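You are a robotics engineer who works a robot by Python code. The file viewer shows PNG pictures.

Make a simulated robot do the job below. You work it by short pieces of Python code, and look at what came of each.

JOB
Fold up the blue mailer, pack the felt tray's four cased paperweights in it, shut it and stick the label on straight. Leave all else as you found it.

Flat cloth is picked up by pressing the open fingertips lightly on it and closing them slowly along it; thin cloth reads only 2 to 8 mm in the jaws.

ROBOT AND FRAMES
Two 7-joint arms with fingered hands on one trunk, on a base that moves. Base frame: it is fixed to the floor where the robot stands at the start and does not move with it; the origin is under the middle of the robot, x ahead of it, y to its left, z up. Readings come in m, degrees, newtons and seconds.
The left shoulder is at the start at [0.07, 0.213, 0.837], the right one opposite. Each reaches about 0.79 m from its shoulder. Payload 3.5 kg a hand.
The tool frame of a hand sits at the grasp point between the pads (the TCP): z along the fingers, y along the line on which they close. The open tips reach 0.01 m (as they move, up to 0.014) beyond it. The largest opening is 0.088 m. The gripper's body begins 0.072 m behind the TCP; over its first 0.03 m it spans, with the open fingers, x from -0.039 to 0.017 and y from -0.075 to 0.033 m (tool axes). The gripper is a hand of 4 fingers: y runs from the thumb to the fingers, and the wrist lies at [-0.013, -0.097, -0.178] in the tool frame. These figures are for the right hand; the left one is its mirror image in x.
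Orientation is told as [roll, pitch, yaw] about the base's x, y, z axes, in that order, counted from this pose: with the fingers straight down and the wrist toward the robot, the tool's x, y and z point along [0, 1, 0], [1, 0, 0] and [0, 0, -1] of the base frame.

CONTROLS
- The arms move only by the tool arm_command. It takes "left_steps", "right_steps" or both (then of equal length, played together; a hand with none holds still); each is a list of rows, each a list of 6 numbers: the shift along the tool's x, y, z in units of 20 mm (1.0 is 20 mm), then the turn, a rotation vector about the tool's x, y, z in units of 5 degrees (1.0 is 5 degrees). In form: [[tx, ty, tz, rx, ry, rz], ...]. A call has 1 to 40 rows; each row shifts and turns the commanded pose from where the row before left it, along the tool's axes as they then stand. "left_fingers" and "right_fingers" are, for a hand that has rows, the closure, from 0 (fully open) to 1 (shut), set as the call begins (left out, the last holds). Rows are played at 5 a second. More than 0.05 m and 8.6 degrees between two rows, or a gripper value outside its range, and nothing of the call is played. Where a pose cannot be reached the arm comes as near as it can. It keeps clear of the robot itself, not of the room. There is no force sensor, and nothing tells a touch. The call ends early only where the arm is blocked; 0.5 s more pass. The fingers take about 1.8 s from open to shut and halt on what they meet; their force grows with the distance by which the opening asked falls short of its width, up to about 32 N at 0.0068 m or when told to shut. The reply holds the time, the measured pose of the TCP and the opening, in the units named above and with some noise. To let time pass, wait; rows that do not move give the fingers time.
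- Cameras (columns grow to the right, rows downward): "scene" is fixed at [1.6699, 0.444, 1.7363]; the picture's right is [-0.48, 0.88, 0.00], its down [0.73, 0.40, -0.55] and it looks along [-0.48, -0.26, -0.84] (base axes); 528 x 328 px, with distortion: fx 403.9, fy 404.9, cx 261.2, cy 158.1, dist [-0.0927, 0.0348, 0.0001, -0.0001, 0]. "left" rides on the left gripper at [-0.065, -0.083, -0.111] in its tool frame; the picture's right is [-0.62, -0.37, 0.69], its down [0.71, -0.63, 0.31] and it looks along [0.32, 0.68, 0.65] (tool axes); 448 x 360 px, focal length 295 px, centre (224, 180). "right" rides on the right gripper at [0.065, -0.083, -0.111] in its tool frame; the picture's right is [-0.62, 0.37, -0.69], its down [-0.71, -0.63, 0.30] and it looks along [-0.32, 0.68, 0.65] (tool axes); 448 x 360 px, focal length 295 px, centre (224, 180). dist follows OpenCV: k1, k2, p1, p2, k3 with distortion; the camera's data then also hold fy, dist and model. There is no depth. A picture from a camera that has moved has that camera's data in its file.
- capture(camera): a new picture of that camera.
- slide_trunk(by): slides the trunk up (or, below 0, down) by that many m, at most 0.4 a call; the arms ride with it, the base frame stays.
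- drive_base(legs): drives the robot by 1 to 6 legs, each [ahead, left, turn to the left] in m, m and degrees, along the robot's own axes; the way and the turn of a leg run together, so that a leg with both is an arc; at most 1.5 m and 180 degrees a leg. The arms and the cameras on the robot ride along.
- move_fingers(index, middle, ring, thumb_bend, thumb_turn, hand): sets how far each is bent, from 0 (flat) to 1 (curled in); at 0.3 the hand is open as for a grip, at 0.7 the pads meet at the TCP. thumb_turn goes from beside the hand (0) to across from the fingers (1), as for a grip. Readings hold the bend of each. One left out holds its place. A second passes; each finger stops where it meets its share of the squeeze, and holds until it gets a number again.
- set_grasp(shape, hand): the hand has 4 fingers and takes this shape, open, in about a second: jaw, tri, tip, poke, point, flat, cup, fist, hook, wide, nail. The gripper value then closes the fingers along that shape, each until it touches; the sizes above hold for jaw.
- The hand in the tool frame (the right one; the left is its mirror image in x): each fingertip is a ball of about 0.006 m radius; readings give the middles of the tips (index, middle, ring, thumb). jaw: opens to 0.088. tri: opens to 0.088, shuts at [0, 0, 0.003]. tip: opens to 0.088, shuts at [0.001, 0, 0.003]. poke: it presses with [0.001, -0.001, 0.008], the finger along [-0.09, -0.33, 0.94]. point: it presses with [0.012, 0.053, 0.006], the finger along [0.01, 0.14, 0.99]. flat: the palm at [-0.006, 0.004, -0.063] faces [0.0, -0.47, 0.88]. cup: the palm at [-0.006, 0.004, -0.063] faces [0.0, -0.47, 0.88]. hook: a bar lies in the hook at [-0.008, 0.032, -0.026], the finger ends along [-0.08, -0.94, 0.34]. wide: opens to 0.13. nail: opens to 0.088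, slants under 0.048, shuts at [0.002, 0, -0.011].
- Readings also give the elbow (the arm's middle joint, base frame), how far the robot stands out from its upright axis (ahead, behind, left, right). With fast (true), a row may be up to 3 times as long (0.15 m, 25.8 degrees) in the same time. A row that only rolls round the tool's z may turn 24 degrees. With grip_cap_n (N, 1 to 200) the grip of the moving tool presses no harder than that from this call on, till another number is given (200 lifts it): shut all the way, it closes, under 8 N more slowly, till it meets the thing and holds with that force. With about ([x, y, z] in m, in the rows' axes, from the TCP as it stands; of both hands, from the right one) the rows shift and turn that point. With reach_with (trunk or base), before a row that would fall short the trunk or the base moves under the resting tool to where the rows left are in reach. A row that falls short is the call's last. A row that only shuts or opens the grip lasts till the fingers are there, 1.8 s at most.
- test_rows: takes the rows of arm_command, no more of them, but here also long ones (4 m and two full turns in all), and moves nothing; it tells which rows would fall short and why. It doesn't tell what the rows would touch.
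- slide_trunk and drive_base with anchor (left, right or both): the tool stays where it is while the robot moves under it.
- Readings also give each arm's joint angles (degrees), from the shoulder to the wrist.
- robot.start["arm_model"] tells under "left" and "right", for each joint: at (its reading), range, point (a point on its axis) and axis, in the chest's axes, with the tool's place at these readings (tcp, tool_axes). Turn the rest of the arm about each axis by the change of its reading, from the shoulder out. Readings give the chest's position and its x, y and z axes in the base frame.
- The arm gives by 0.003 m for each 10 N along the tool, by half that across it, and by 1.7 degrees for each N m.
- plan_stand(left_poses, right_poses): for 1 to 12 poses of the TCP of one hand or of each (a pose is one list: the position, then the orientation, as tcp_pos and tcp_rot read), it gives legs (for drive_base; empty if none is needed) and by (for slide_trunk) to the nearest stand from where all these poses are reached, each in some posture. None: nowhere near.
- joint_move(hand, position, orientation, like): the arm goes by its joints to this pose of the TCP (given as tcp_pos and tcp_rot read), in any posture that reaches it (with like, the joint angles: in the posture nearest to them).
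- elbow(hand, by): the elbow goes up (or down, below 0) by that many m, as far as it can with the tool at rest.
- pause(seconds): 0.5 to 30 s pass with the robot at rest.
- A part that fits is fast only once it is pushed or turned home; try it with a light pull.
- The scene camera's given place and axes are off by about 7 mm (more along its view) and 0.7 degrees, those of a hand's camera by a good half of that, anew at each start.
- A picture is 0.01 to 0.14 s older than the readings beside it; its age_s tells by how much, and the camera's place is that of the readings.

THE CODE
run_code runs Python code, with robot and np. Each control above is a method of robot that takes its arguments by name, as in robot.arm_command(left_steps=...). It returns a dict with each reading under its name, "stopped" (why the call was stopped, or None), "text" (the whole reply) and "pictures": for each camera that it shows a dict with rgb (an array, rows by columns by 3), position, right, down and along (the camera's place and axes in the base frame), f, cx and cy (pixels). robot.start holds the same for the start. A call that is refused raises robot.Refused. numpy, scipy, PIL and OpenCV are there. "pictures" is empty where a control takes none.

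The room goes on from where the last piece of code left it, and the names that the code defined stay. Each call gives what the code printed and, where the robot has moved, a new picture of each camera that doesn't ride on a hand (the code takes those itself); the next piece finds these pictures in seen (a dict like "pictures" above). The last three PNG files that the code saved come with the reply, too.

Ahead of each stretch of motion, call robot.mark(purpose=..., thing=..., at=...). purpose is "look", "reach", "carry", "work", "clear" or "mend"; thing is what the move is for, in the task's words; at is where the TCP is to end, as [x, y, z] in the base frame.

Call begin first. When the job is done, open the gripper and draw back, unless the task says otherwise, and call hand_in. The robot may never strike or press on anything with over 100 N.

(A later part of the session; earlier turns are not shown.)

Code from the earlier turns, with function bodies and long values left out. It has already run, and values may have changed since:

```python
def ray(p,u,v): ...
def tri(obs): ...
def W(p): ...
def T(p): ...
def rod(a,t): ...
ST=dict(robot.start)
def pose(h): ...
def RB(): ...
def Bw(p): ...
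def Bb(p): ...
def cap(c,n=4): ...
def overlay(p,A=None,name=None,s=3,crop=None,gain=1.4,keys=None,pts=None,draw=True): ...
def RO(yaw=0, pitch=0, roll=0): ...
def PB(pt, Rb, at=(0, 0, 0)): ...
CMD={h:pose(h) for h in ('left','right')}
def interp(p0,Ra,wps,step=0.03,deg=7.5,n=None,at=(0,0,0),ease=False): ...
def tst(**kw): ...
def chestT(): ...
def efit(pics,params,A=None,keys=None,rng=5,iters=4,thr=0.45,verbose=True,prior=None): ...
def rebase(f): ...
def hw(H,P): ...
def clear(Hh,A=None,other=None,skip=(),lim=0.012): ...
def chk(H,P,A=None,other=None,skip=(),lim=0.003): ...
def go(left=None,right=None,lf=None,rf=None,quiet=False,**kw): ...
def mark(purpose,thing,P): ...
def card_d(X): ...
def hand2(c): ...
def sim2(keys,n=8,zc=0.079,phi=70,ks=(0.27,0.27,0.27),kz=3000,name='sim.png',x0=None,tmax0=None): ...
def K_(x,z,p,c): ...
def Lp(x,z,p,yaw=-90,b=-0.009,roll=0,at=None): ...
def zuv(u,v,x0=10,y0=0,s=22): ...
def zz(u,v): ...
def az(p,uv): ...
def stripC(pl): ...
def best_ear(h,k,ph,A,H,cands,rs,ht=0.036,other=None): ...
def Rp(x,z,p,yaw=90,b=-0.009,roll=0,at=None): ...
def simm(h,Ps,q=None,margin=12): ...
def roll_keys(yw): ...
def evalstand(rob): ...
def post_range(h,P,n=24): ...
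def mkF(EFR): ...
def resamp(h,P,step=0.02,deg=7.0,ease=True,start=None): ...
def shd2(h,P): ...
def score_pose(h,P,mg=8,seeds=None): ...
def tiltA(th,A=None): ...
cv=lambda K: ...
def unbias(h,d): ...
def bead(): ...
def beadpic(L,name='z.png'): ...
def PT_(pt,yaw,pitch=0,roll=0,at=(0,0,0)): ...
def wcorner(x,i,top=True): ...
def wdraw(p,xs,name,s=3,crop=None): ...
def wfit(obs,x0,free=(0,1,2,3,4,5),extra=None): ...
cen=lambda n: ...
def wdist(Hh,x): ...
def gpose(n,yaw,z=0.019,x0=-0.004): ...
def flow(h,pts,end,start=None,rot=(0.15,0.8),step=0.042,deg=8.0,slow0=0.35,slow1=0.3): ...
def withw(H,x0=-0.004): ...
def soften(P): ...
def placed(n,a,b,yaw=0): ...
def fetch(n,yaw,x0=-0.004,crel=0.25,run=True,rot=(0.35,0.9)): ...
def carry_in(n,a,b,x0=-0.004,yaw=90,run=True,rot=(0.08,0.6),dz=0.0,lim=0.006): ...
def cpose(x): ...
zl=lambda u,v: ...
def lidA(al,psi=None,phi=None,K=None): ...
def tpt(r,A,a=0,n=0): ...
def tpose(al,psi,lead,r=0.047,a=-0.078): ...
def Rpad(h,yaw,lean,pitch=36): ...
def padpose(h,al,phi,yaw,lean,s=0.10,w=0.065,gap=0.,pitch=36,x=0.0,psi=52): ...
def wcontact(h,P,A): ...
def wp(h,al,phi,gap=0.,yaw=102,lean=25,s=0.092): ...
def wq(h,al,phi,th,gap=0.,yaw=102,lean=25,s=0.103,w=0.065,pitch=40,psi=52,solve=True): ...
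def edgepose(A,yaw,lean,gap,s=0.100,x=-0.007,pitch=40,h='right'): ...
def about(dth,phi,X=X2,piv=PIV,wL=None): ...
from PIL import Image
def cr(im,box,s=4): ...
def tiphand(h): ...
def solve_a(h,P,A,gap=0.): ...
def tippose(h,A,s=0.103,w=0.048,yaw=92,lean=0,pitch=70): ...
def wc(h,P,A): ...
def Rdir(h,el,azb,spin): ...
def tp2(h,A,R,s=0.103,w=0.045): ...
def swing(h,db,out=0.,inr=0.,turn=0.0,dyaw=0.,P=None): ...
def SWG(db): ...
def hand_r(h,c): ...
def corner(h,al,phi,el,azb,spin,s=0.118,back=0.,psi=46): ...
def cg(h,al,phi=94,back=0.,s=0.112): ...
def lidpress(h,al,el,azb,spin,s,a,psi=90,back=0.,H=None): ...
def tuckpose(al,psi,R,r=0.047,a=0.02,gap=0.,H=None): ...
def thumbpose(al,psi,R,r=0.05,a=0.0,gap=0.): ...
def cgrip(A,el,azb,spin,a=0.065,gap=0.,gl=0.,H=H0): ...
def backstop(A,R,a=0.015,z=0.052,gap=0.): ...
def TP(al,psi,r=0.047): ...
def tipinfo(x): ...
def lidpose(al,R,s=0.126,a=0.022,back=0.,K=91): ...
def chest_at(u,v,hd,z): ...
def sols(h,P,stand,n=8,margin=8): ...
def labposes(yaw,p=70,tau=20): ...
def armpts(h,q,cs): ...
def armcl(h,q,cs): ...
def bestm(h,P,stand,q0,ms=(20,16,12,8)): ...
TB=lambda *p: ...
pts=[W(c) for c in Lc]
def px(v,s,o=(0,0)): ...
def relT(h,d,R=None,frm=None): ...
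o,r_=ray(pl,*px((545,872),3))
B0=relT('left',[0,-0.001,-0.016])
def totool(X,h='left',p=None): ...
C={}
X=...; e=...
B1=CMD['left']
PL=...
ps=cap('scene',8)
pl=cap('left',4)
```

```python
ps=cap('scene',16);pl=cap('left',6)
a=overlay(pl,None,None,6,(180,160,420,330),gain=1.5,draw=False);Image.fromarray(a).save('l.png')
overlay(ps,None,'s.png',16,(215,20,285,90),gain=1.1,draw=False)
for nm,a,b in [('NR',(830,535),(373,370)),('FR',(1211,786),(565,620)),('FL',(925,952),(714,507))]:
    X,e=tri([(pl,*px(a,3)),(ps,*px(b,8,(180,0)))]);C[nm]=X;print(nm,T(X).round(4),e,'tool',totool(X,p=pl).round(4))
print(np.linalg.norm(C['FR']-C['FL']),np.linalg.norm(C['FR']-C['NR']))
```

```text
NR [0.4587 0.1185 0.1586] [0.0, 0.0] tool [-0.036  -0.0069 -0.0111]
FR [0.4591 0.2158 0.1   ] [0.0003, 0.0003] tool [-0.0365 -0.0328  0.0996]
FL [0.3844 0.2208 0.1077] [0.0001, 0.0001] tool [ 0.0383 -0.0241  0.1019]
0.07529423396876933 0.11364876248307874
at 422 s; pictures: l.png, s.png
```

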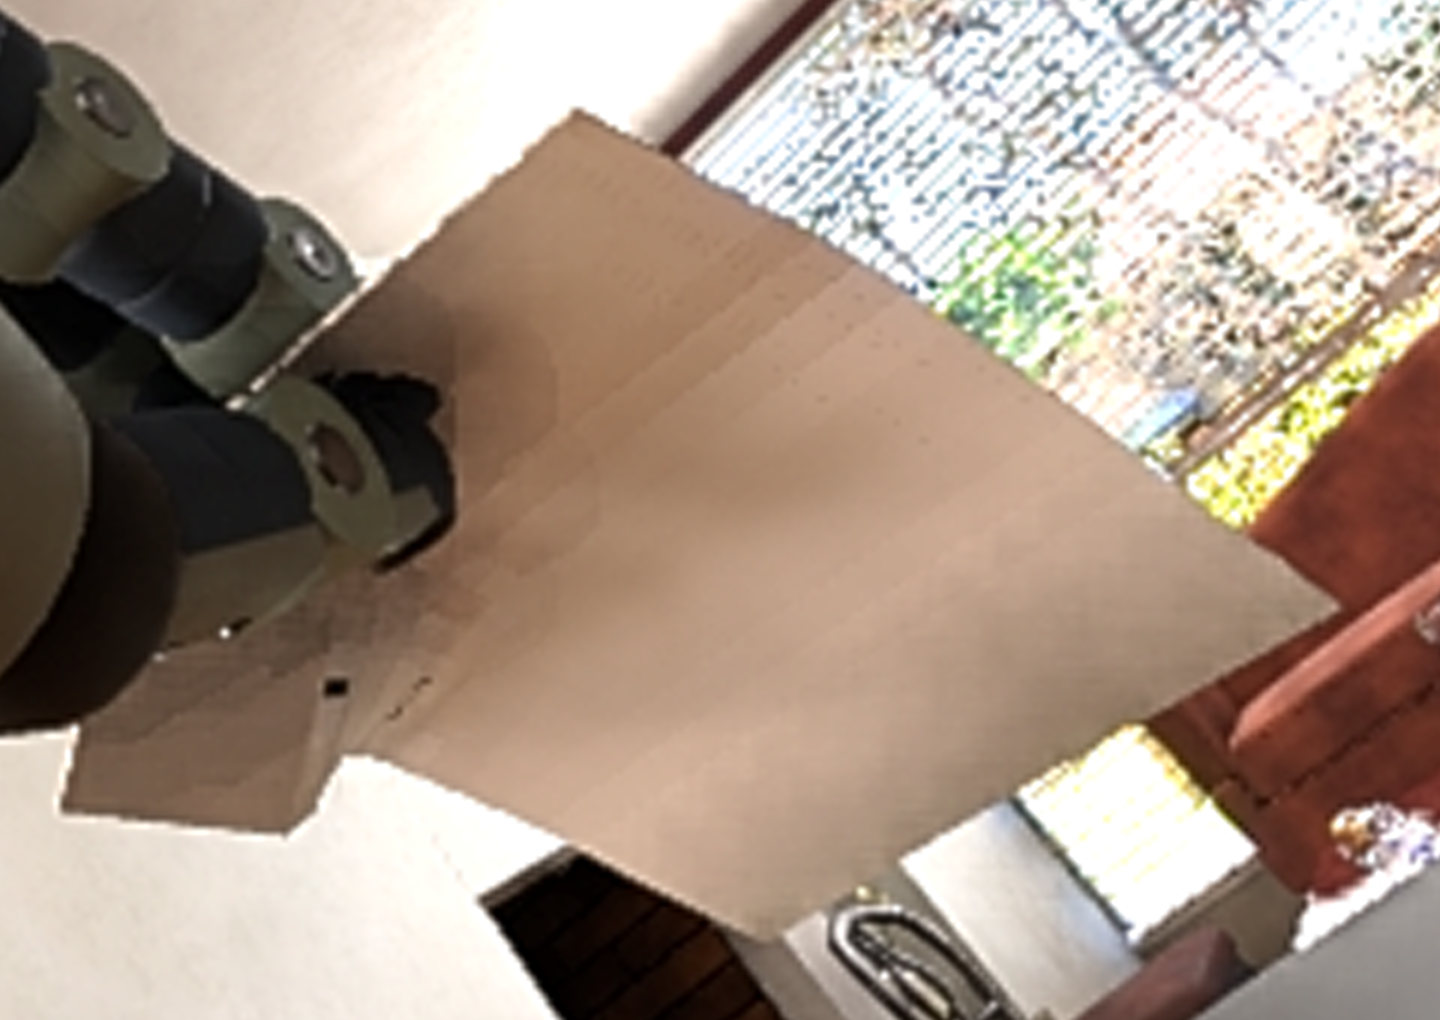

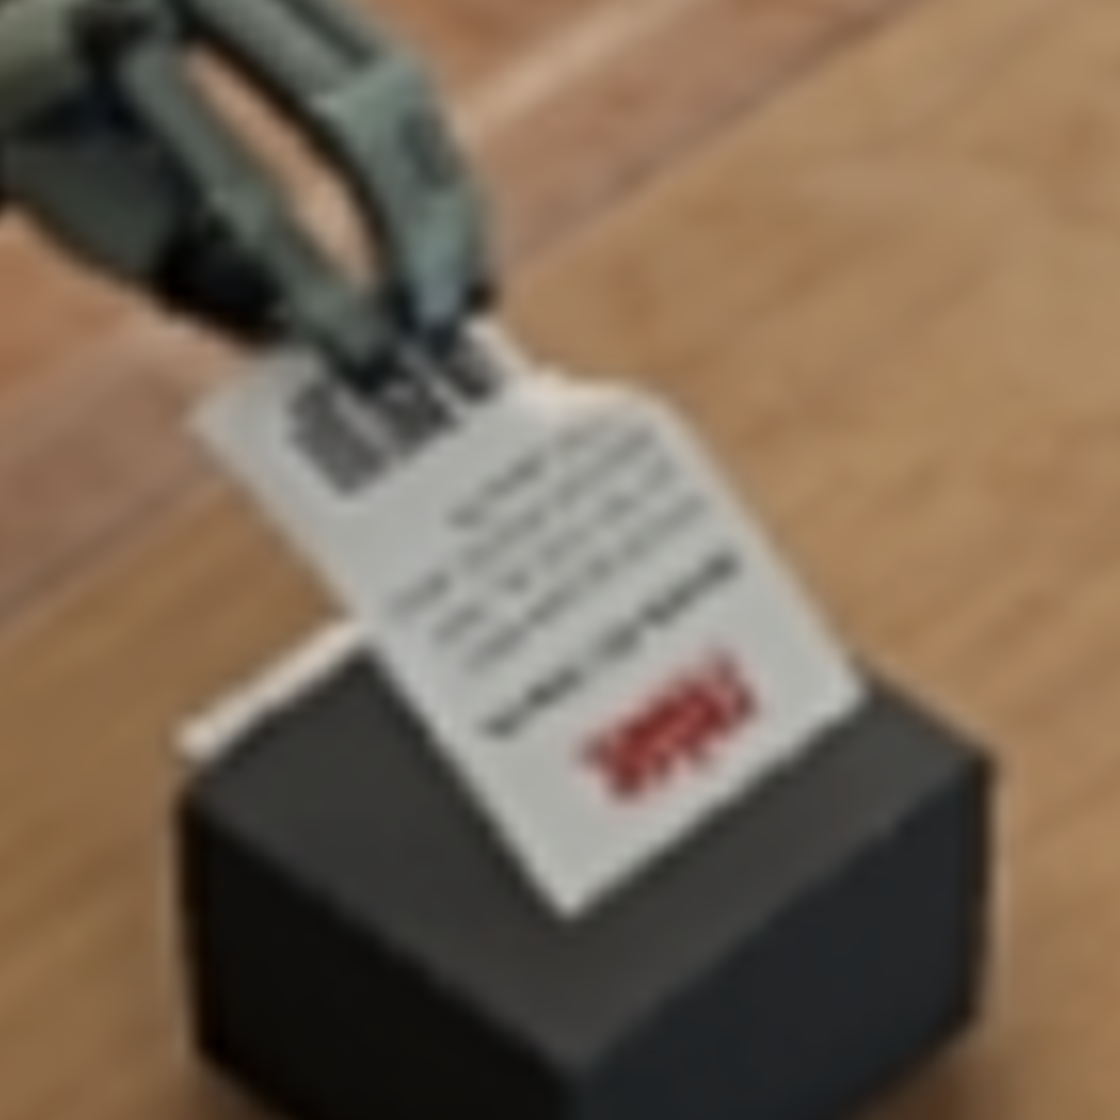

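```python
tNR,tFR,tFL=[totool(C[k],p=pl) for k in ('NR','FR','FL')]
def labframe(tNR,tFR,tFL):
    ey=tFR-tNR;ey/=np.linalg.norm(ey);ex=tFR-tFL;ex-=ey*(ex@ey);ex/=np.linalg.norm(ex);return np.c_[ex,ey,np.cross(ex,ey)],(tFR+tFL)/2
RLt,tF=labframe(tNR,tFR,tFL)
AL0=0.021
def laypose(tau,h=0.,db=0.,da=0.,yaw=0.):
    Rb=rod([0,0,1],np.radians(yaw))@rod([1,0,0],-np.radians(tau))@RLt.T
    return PB([AL0+da,0.057+db,0.0775+h],Rb,tF)
HS=hand_r('left',1.0);HS['cam'][-1,3]=0.03
for tau in (26,30,34):
    P=laypose(tau);Rb=RB().T@P[1];cam_=T(P[0]+P[1]@[-0.071,-0.094,-0.123])
    print(tau,'tcp',Bb(P[0]).round(4),'tool z',Rb[:,2].round(2),'x',Rb[:,0].round(2),'cam',cam_.round(3),card_d(cam_+[0.012,0.005,0]).round(3),'wrist',T(P[0]+P[1]@[0.013,-0.097,-0.178]).round(3),clear(hw(HS,P),lim=0.03))
cp=[W(q) for q in [(0.72,0.10,0.002),(1.15,0.10,0.002),(0.72,0.246,0.266),(1.15,0.246,0.266),(0.72,0.285,0.002),(0.77,0.285,0.002)]]
overlay(ps,None,'s.png',5,(0,70,260,280),gain=1.3,draw=False,pts=cp)
```

```text
26 tcp [ 0.0218 -0.0349  0.1277] tool z [-0.03  0.97 -0.22] x [-0.99 -0.06 -0.11] cam [0.695 0.215 0.074] [0.071] wrist [0.611 0.161 0.074] {'thumb-F': 24.4, 'thenar-F': 22.7, 'thumb-lid': 25.8, 'thenar-lid': 25.5, 'thumb-tuck': 26.8, 'thenar-tuck': 26.3, 'cam-card': -5.0}
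30 tcp [ 0.0218 -0.0311  0.134 ] tool z [-0.03  0.96 -0.29] x [-0.99 -0.06 -0.1 ] cam [0.695 0.215 0.09 ] [0.064] wrist [0.611 0.161 0.094] {'cam-card': -5.0}
34 tcp [ 0.0218 -0.027   0.14  ] tool z [-0.03  0.93 -0.36] x [-0.99 -0.07 -0.1 ] cam [0.695 0.217 0.106] [0.057] wrist [0.611 0.163 0.114] {'cam-card': -5.1}
at 422 s; pictures: s.png
```

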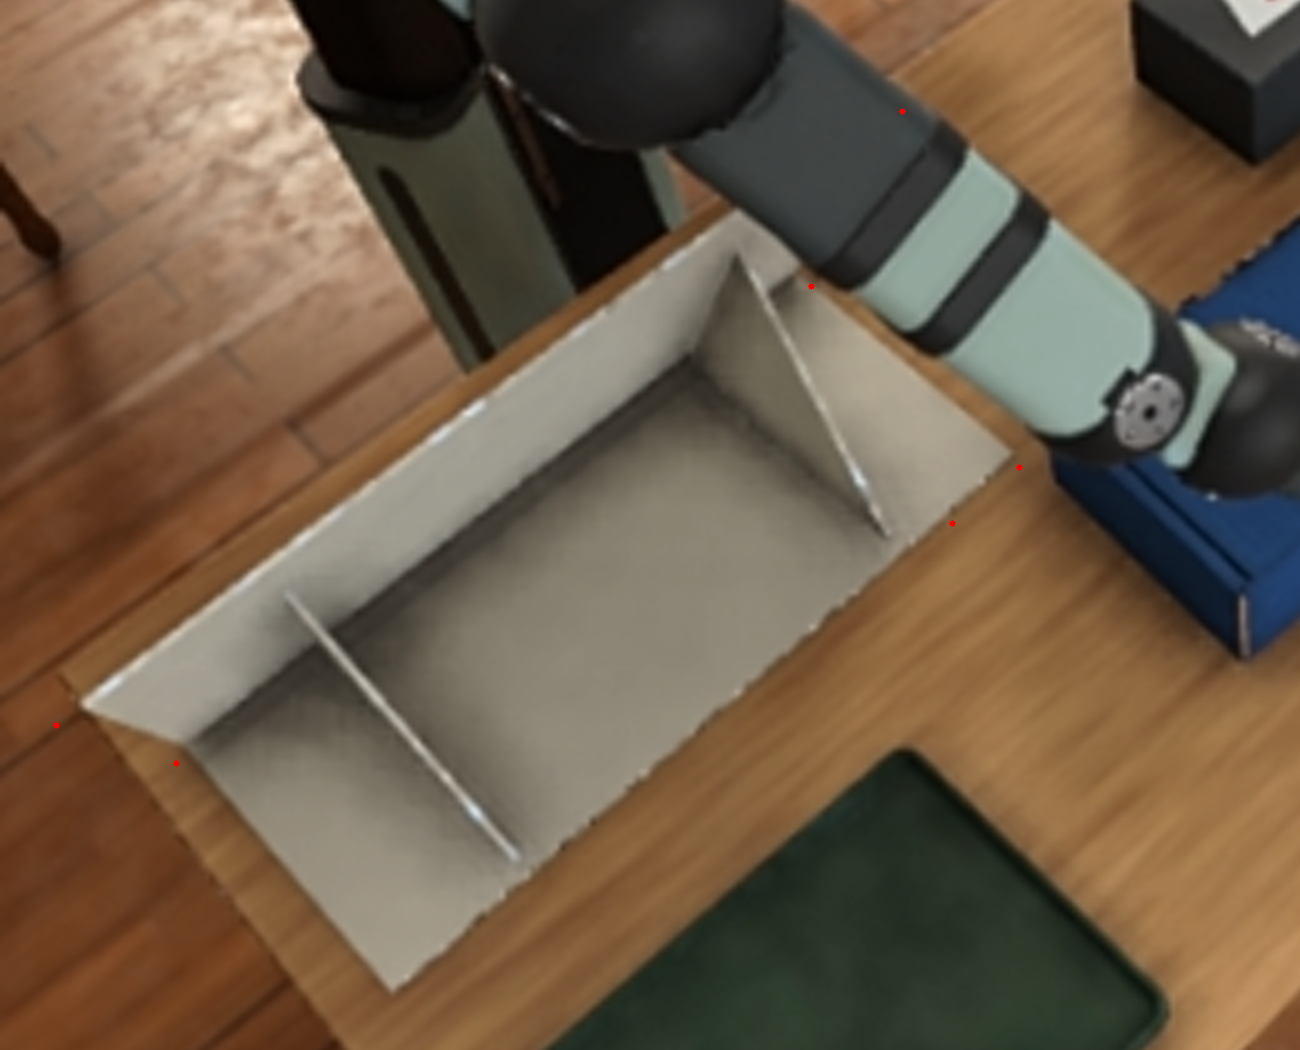

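```python
TAU=31
Ppre=laypose(TAU,h=0.013)
PL=flow('left',[TB(0.49,0.21,0.166),TB(0.555,0.29,0.163)],Ppre,rot=(0.0,0.8),step=0.03,deg=7)
print(len(PL),chk(HS,PL,lim=0.03))
cs=chestT()
for P,s in zip(PL,simm('left',PL)):
    cam_=T(P[0]+P[1]@[-0.071,-0.094,-0.123]);fe=Bb(P[0]+P[1]@tFR)
    print(round(s[0],4),s[1].round(0),'elb',s[3].round(2),'armcl',round(armcl('left',s[1],cs),3),'cam-card',card_d(cam_+[0.005,0.008,0]).round(3),'FR',fe.round(3))
tst(left=PL)
```

```text
13 {'cam-card': (-5.0, 12)}
0.0 [  -8.   48.  109.  106.  -61.  -32. -147.] elb [ 0.32 -0.25  0.28] armcl 0.087 cam-card [0.252] FR [-0.12  -0.171  0.098]
0.0 [  -6.   45.  109.  106.  -60.  -31. -149.] elb [ 0.33 -0.24  0.27] armcl 0.083 cam-card [0.235] FR [-0.108 -0.156  0.1  ]
0.0 [  -4.   42.  108.  106.  -58.  -28. -152.] elb [ 0.34 -0.23  0.26] armcl 0.071 cam-card [0.212] FR [-0.092 -0.137  0.101]
0.0 [  -2.   37.  107.  105.  -56.  -26. -154.] elb [ 0.35 -0.21  0.24] armcl 0.052 cam-card [0.186] FR [-0.074 -0.114  0.103]
0.0 [  -1.   33.  107.  103.  -55.  -24. -156.] elb [ 0.36 -0.2   0.23] armcl 0.035 cam-card [0.16] FR [-0.055 -0.09   0.104]
0.0 [   1.   27.  107.  100.  -54.  -22. -157.] elb [ 0.38 -0.18  0.22] armcl 0.026 cam-card [0.134] FR [-0.038 -0.067  0.104]
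0.0 [   3.   22.  107.   96.  -53.  -21. -157.] elb [ 0.4  -0.16  0.21] armcl 0.027 cam-card [0.109] FR [-0.02  -0.043  0.104]
0.0 [   4.   17.  107.   92.  -52.  -21. -157.] elb [ 0.42 -0.14  0.21] armcl 0.037 cam-card [0.086] FR [-0.003 -0.02   0.103]
0.0 [   6.   12.  108.   86.  -51.  -21. -157.] elb [ 0.44 -0.12  0.2 ] armcl 0.046 cam-card [0.067] FR [0.015 0.003 0.101]
0.0 [   7.    7.  108.   81.  -51.  -21. -157.] elb [ 0.46 -0.1   0.2 ] armcl 0.053 cam-card [0.056] FR [0.03  0.022 0.098]
0.0 [   8.    3.  109.   76.  -50.  -22. -157.] elb [ 0.47 -0.09  0.2 ] armcl 0.059 cam-card [0.053] FR [0.042 0.037 0.095]
0.0 [   8.   -0.  109.   72.  -50.  -23. -156.] elb [ 0.49 -0.08  0.2 ] armcl 0.062 cam-card [0.056] FR [0.052 0.049 0.092]
0.0 [   9.   -3.  110.   69.  -50.  -24. -156.] elb [ 0.5  -0.07  0.21] armcl 0.059 cam-card [0.06] FR [0.059 0.057 0.09 ]
every row is in reach
at 422 s; pictures: scene
```

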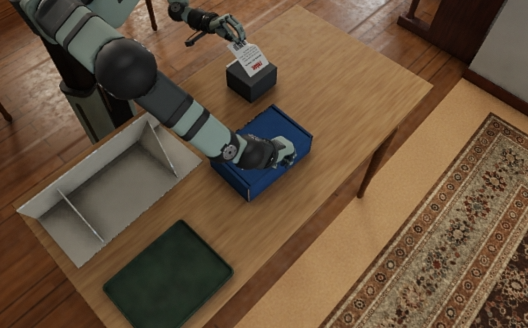

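```python
PL=flow('left',[TB(0.487,0.212,0.17),TB(0.549,0.297,0.166)],Ppre,rot=(0.0,0.8),step=0.03,deg=7)
print([round(float(card_d(T(P[0]+P[1]@[-0.071,-0.094,-0.123])+[0.005,0.008,0])[0]),3) for P in PL],[round(armcl('left',s[1],cs),3) for s in simm('left',PL)])
mark('carry','the label (to the mailer lid)',PL)
go(left=PL)
ps=cap('scene',12);pl=cap('left',6);pr=cap('right',6)
tg=[Bw([AL0+s*0.038,t*0.057,0.0775]) for s in (-1,1) for t in (-1,1)]
overlay(ps,None,'s.png',6,(120,40,340,220),gain=1.2,draw=False,pts=tg);overlay(pl,None,'l.png',3,gain=1.4,pts=tg,keys=['lid','F']);overlay(pr,None,'r.png',3,gain=1.2,pts=tg,keys=['lid'])
```

```text
[0.253, 0.236, 0.214, 0.188, 0.162, 0.138, 0.114, 0.093, 0.073, 0.061, 0.057, 0.058, 0.06] [np.float64(0.088), np.float64(0.085), np.float64(0.071), np.float64(0.052), np.float64(0.035), np.float64(0.024), np.float64(0.024), np.float64(0.033), np.float64(0.042), np.float64(0.05), np.float64(0.058), np.float64(0.063), np.float64(0.059)]
left tcp [ 0.0212 -0.0318  0.1499] err mm [-0.6 -1.7  1.4] deg [-0.1  0.1 -0.4] gap 0.0 bend [0.7, 0.7, 0.72, 0.71, 1.0] 
   tips [[27.1, -27.3, 152.2], [11.3, -26.9, 153.5], [-1.1, -34.6, 146.9], [21.8, -31.3, 144.0]] q [8.8, -1.8, 109.3, 69.8, -49.9, -24.0, -156.2] elbow [-0.08 -0.47  0.2 ]
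right tcp [0.0338 0.0913 0.1222] err mm [ 0.6 -0.4 -0.8] deg [-0.2 -0.   0.1] gap 0.0025 bend [0.68, 0.69, 0.69, 0.68, 1.0] 
   tips [[26.5, 85.7, 117.6], [25.4, 99.8, 120.3], [24.4, 114.1, 124.0], [41.2, 92.5, 119.8]] q [103.8, 32.4, 17.0, 82.6, -17.7, -17.2, -87.8] elbow [ 0.28 -0.02  0.53]
t 426.1 chest z 1.273
at 426 s; pictures: scene, s.png, l.png, r.png
```

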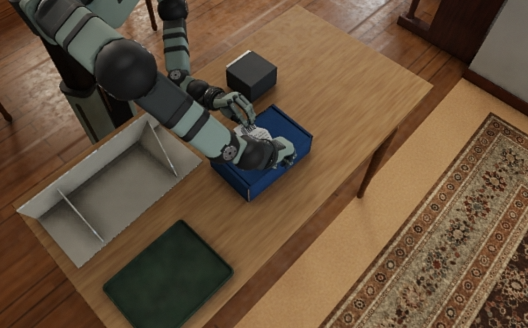

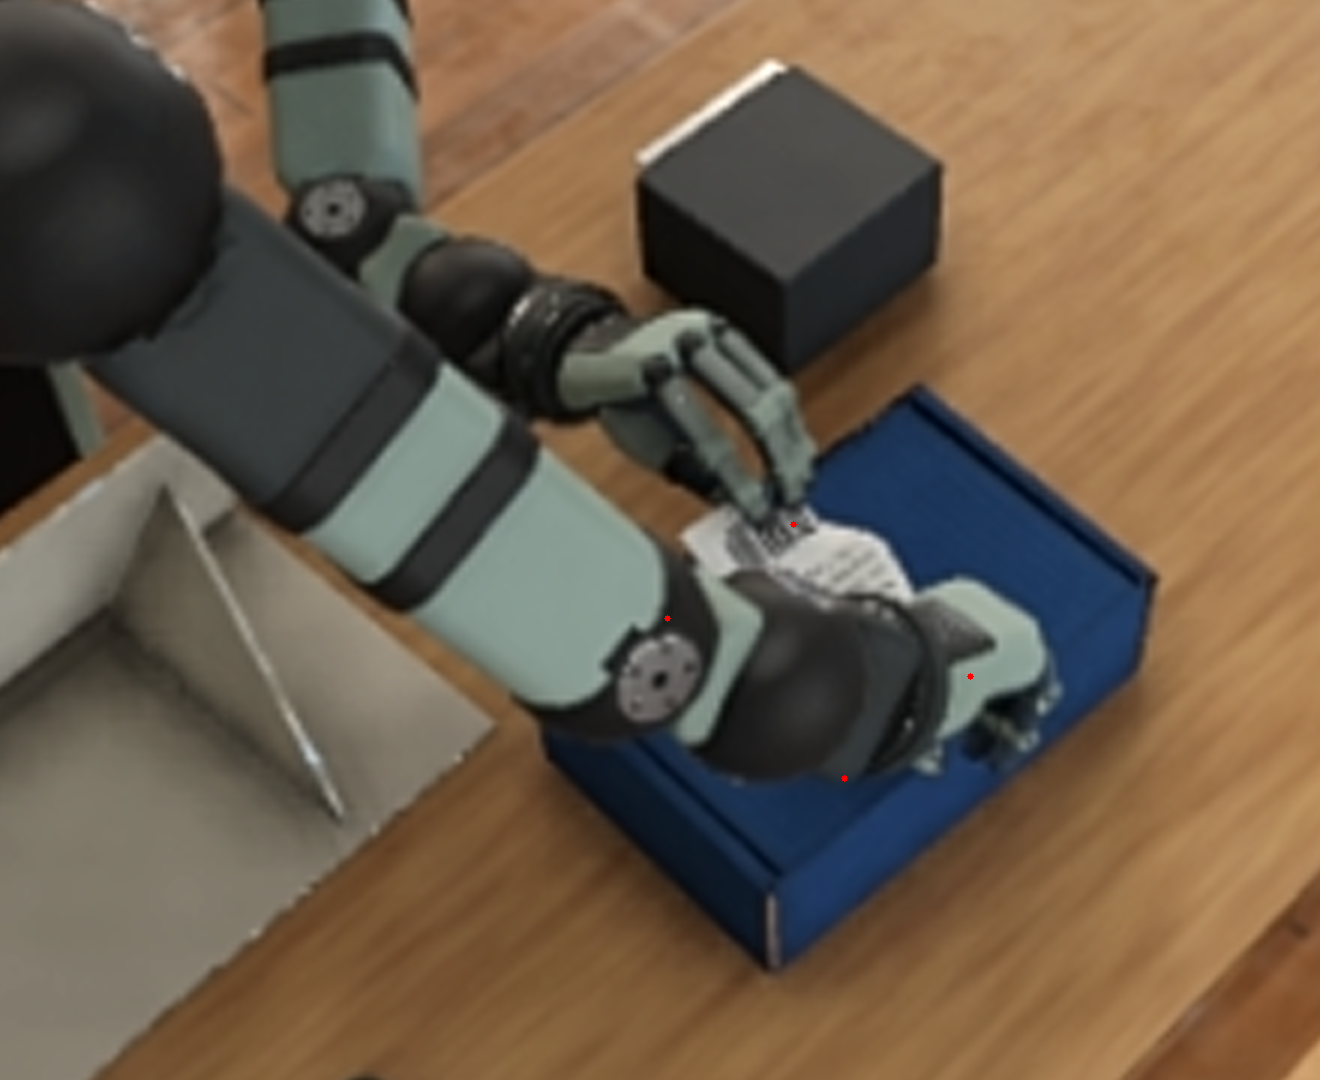

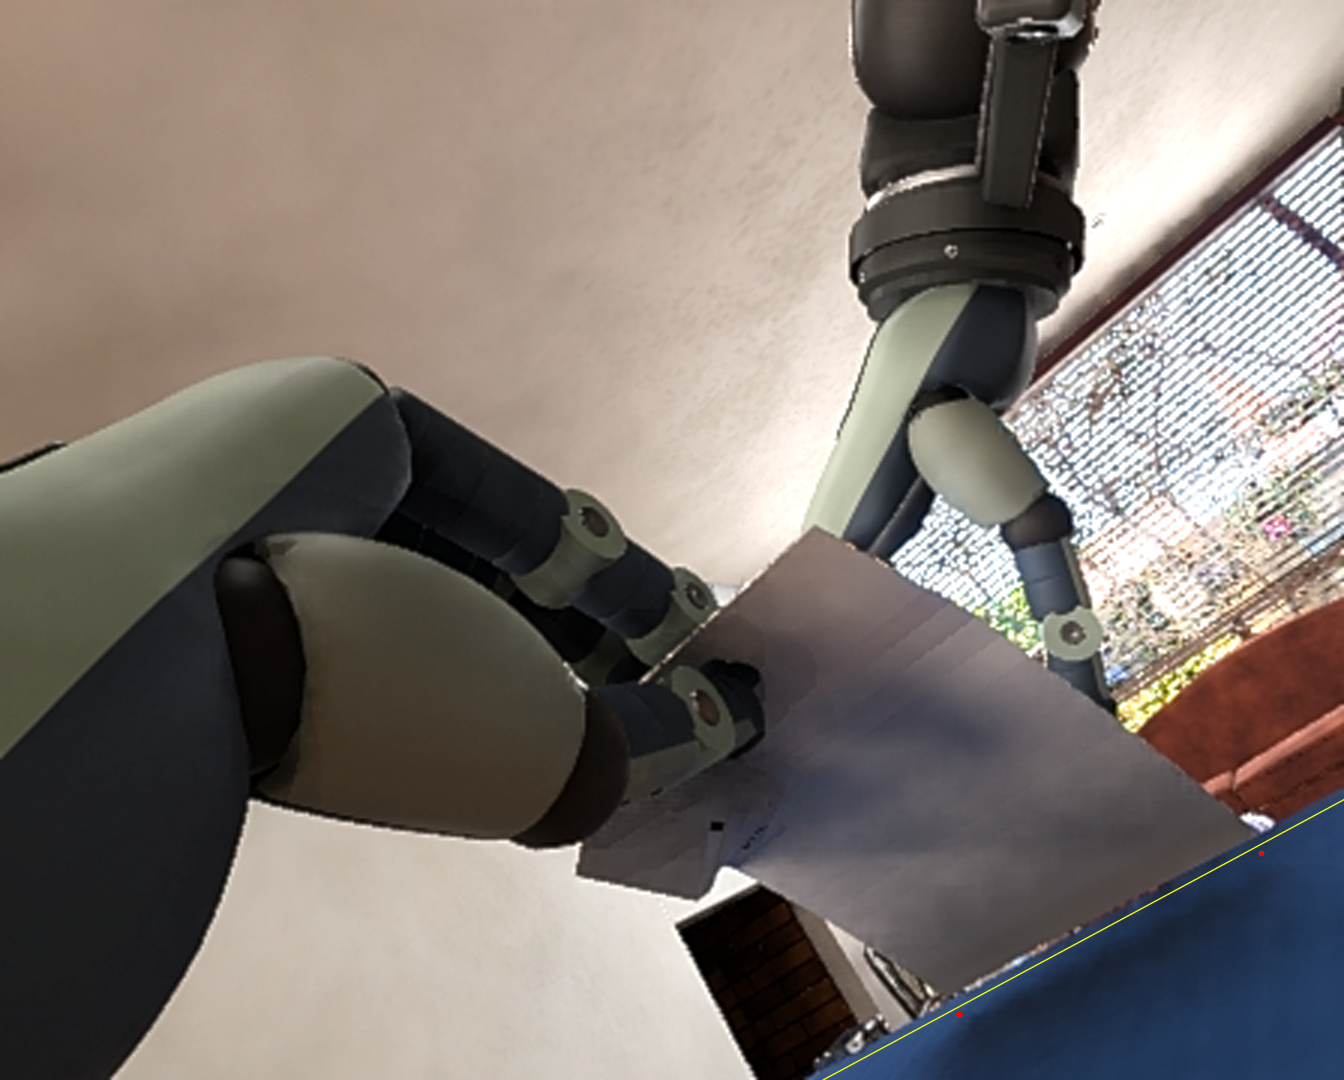

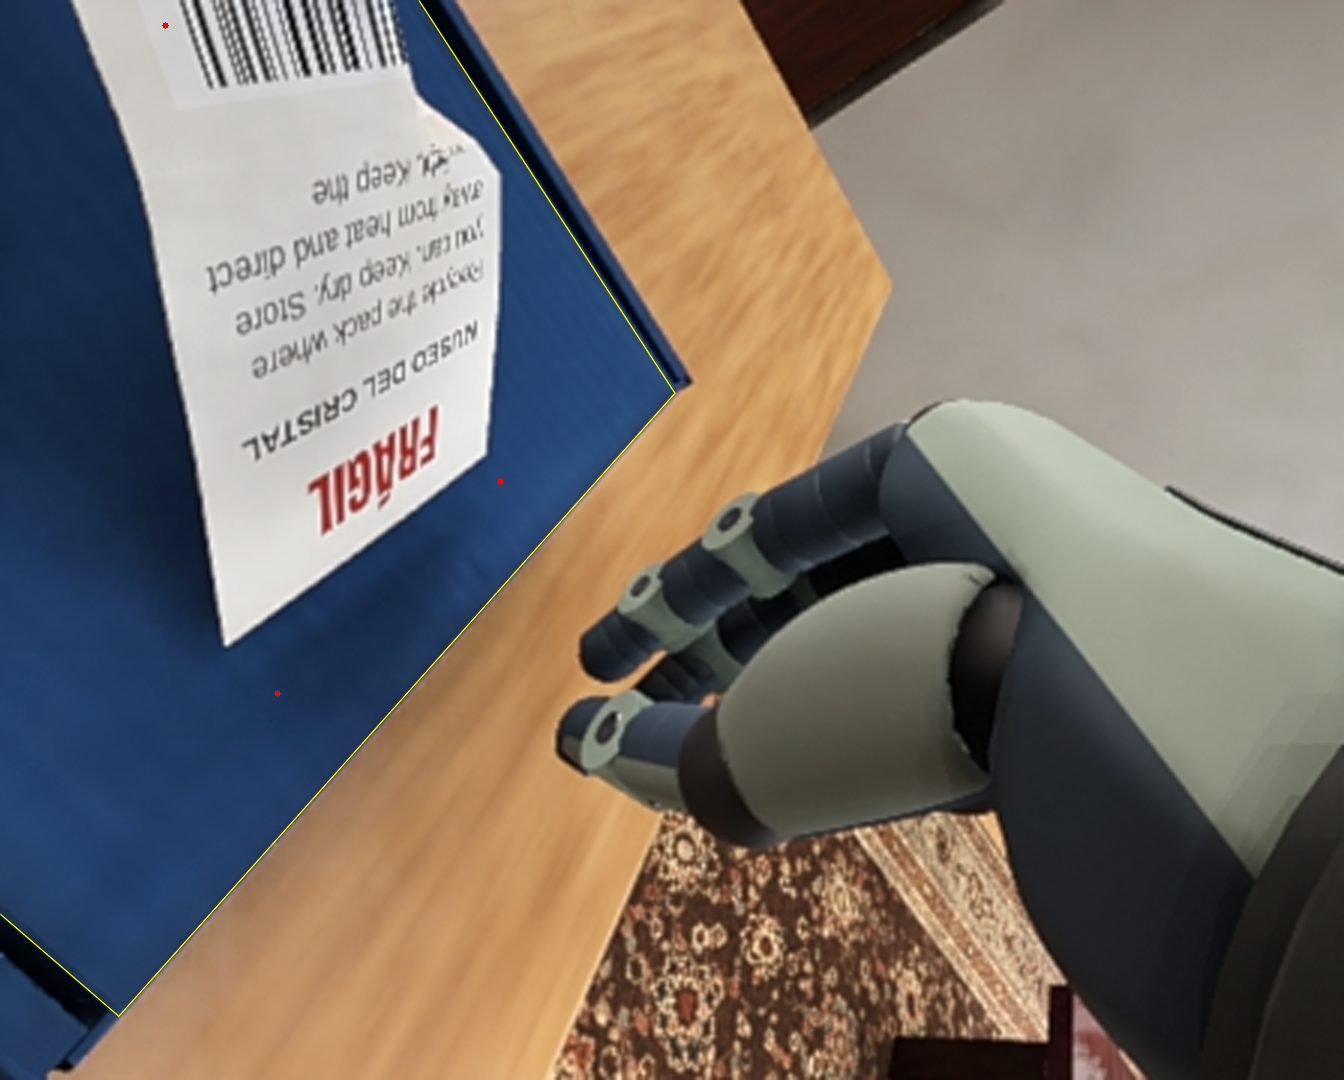

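```python
x=efit([ps,pl,pr],['da','db','dth'],rng=4,iters=4)
for nm,obs in [('NR',[(pl,*px((814,525),3)),(ps,*px((680,537),6,(120,40)))]),('FR',[(pl,*px((1251,829),3)),(pr,*px((226,647),3))]),('FL',[(pl,*px((944,992),3)),(pr,*px((487,455),3))])]:
    X,e=tri(obs);C[nm]=X;print(nm,Bb(X).round(4),e,'tool',totool(X,p=pl).round(4))
print(np.linalg.norm(C['FR']-C['FL']),np.linalg.norm(C['FR']-C['NR']))
d=Bb(C['FR'])-Bb(C['FL']);print('far edge yaw',np.degrees(np.arctan2(d[1],d[0])))
d=Bb(C['FR'])-Bb(C['NR']);print('long edge yaw',np.degrees(np.arctan2(-d[0],d[1])),'slope',np.degrees(np.arctan2(-d[2],np.hypot(d[0],d[1]))))
overlay(pl,None,'l.png',6,(180,160,440,350),gain=1.8,draw=False)
overlay(pr,None,'r.png',6,(0,0,240,230),gain=1.2,draw=False)
print(np.array(ST['left_fingertips']),Bb(np.array(pl['position'])),Bb(np.array(pr['position'])))
```

```text
{'da': (-1.0, 0.2), 'db': (-0.2, 0.1), 'dth': (0.1, 0.0)} n [333, 7, 140] med 0.27
NR [ 0.0596 -0.0428  0.1529] [0.0009, 0.0009] tool [-0.0362 -0.0044 -0.0113]
FR [0.0629 0.0444 0.0837] [0.0003, 0.0003] tool [-0.0379 -0.0435  0.0929]
FL [-0.0126  0.049   0.0839] [0.0003, 0.0003] tool [ 0.0368 -0.0335  0.0992]
0.07564179417106677 0.11137139383476427
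far edge yaw -3.4520637299358032
long edge yaw -2.185022619398363 slope 38.414436817026626
[[-0.0063  0.0029  0.0034]
 [ 0.0092  0.006   0.0038]
 [ 0.0226 -0.0012 -0.0011]
 [ 0.     -0.0055  0.0023]] [ 0.0963542  -0.15434546  0.11154393] [0.13642024 0.02606174 0.22866747]
at 426 s; pictures: l.png, r.png
```

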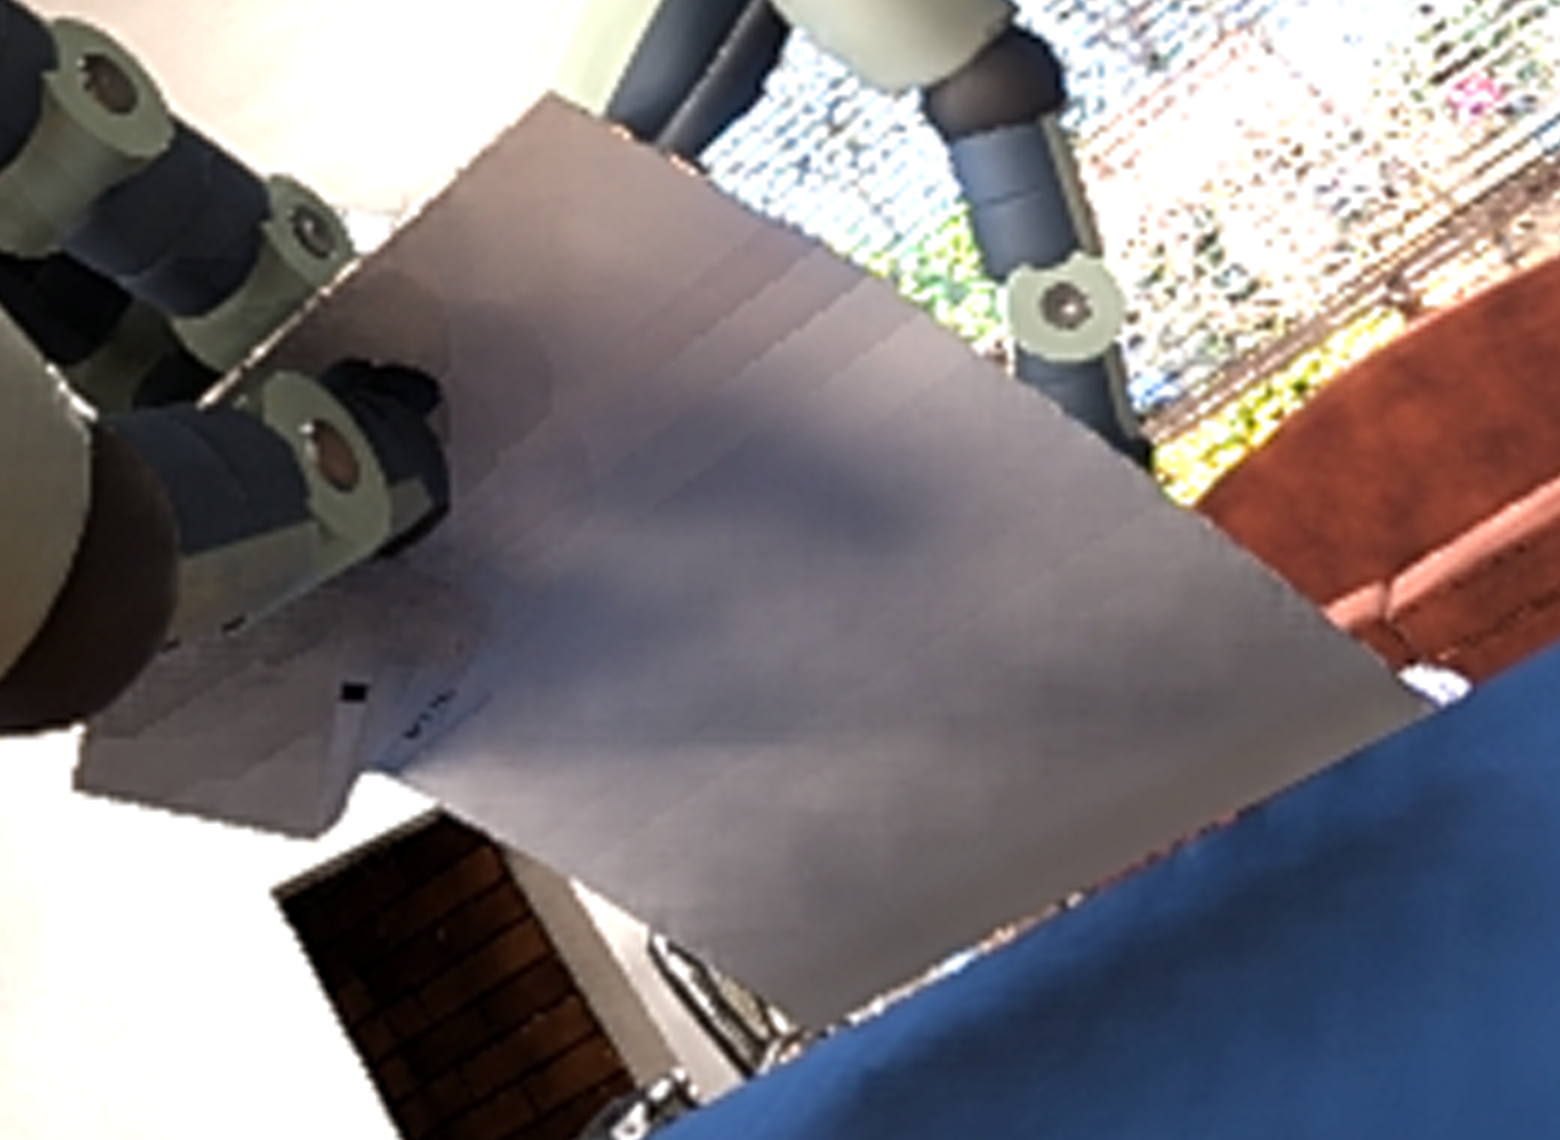

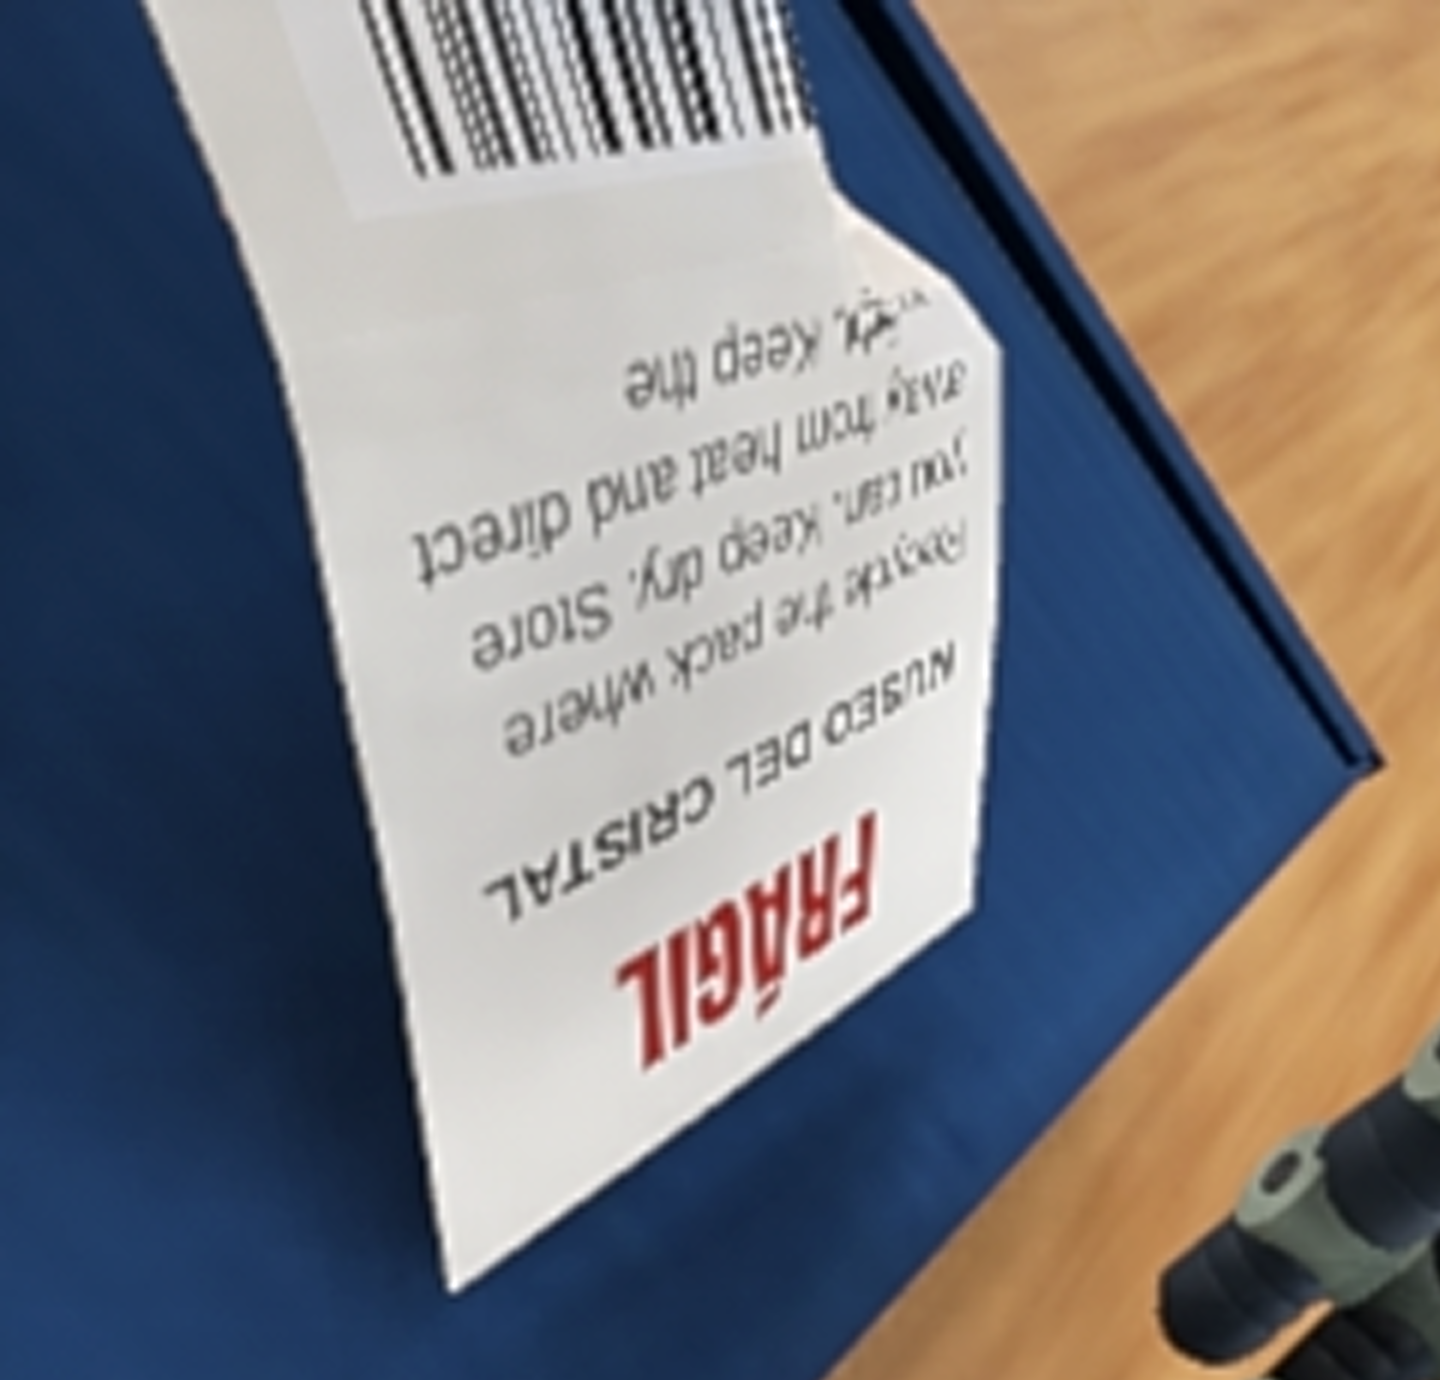

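```python
rebase({k:x[k] for k in ('da','db','dth')})
def correct(tgt,yaw,P=None):
    P=P or CMD['left'];c=(C['FR']+C['FL'])/2;Rz=rod([0,0,1],np.radians(yaw));return Bw(tgt)+Rz@(P[0]-c),Rz@P[1]
d=Bb(C['FR'])-Bb(C['FL']);yw=np.degrees(np.arctan2(d[1],d[0]));print(yw)
P1=correct([AL0,0.056,0.083],-yw)
PL=interp(*CMD['left'],[P1],n=3,ease=True)
cam_=T(P1[0]+P1[1]@[-0.071,-0.094,-0.123]);print(cam_,card_d(cam_+[0.005,0.008,0]))
mark('carry','the label (square it with the lid)',PL)
go(left=PL,quiet=True)
pl=cap('left',6);pr=cap('right',6)
tg=[Bw([AL0+s*0.038,t*0.057,0.0775]) for s in (-1,1) for t in (-1,1)]
overlay(pl,None,'l.png',3,gain=1.4,pts=tg,keys=['lid']);overlay(pr,None,'r.png',3,gain=1.2,pts=tg,keys=['lid'])
```

```text
-3.5246415825611495
[0.70379684 0.22973823 0.10583678] [0.0707146]
at 427 s; pictures: scene, l.png, r.png
```

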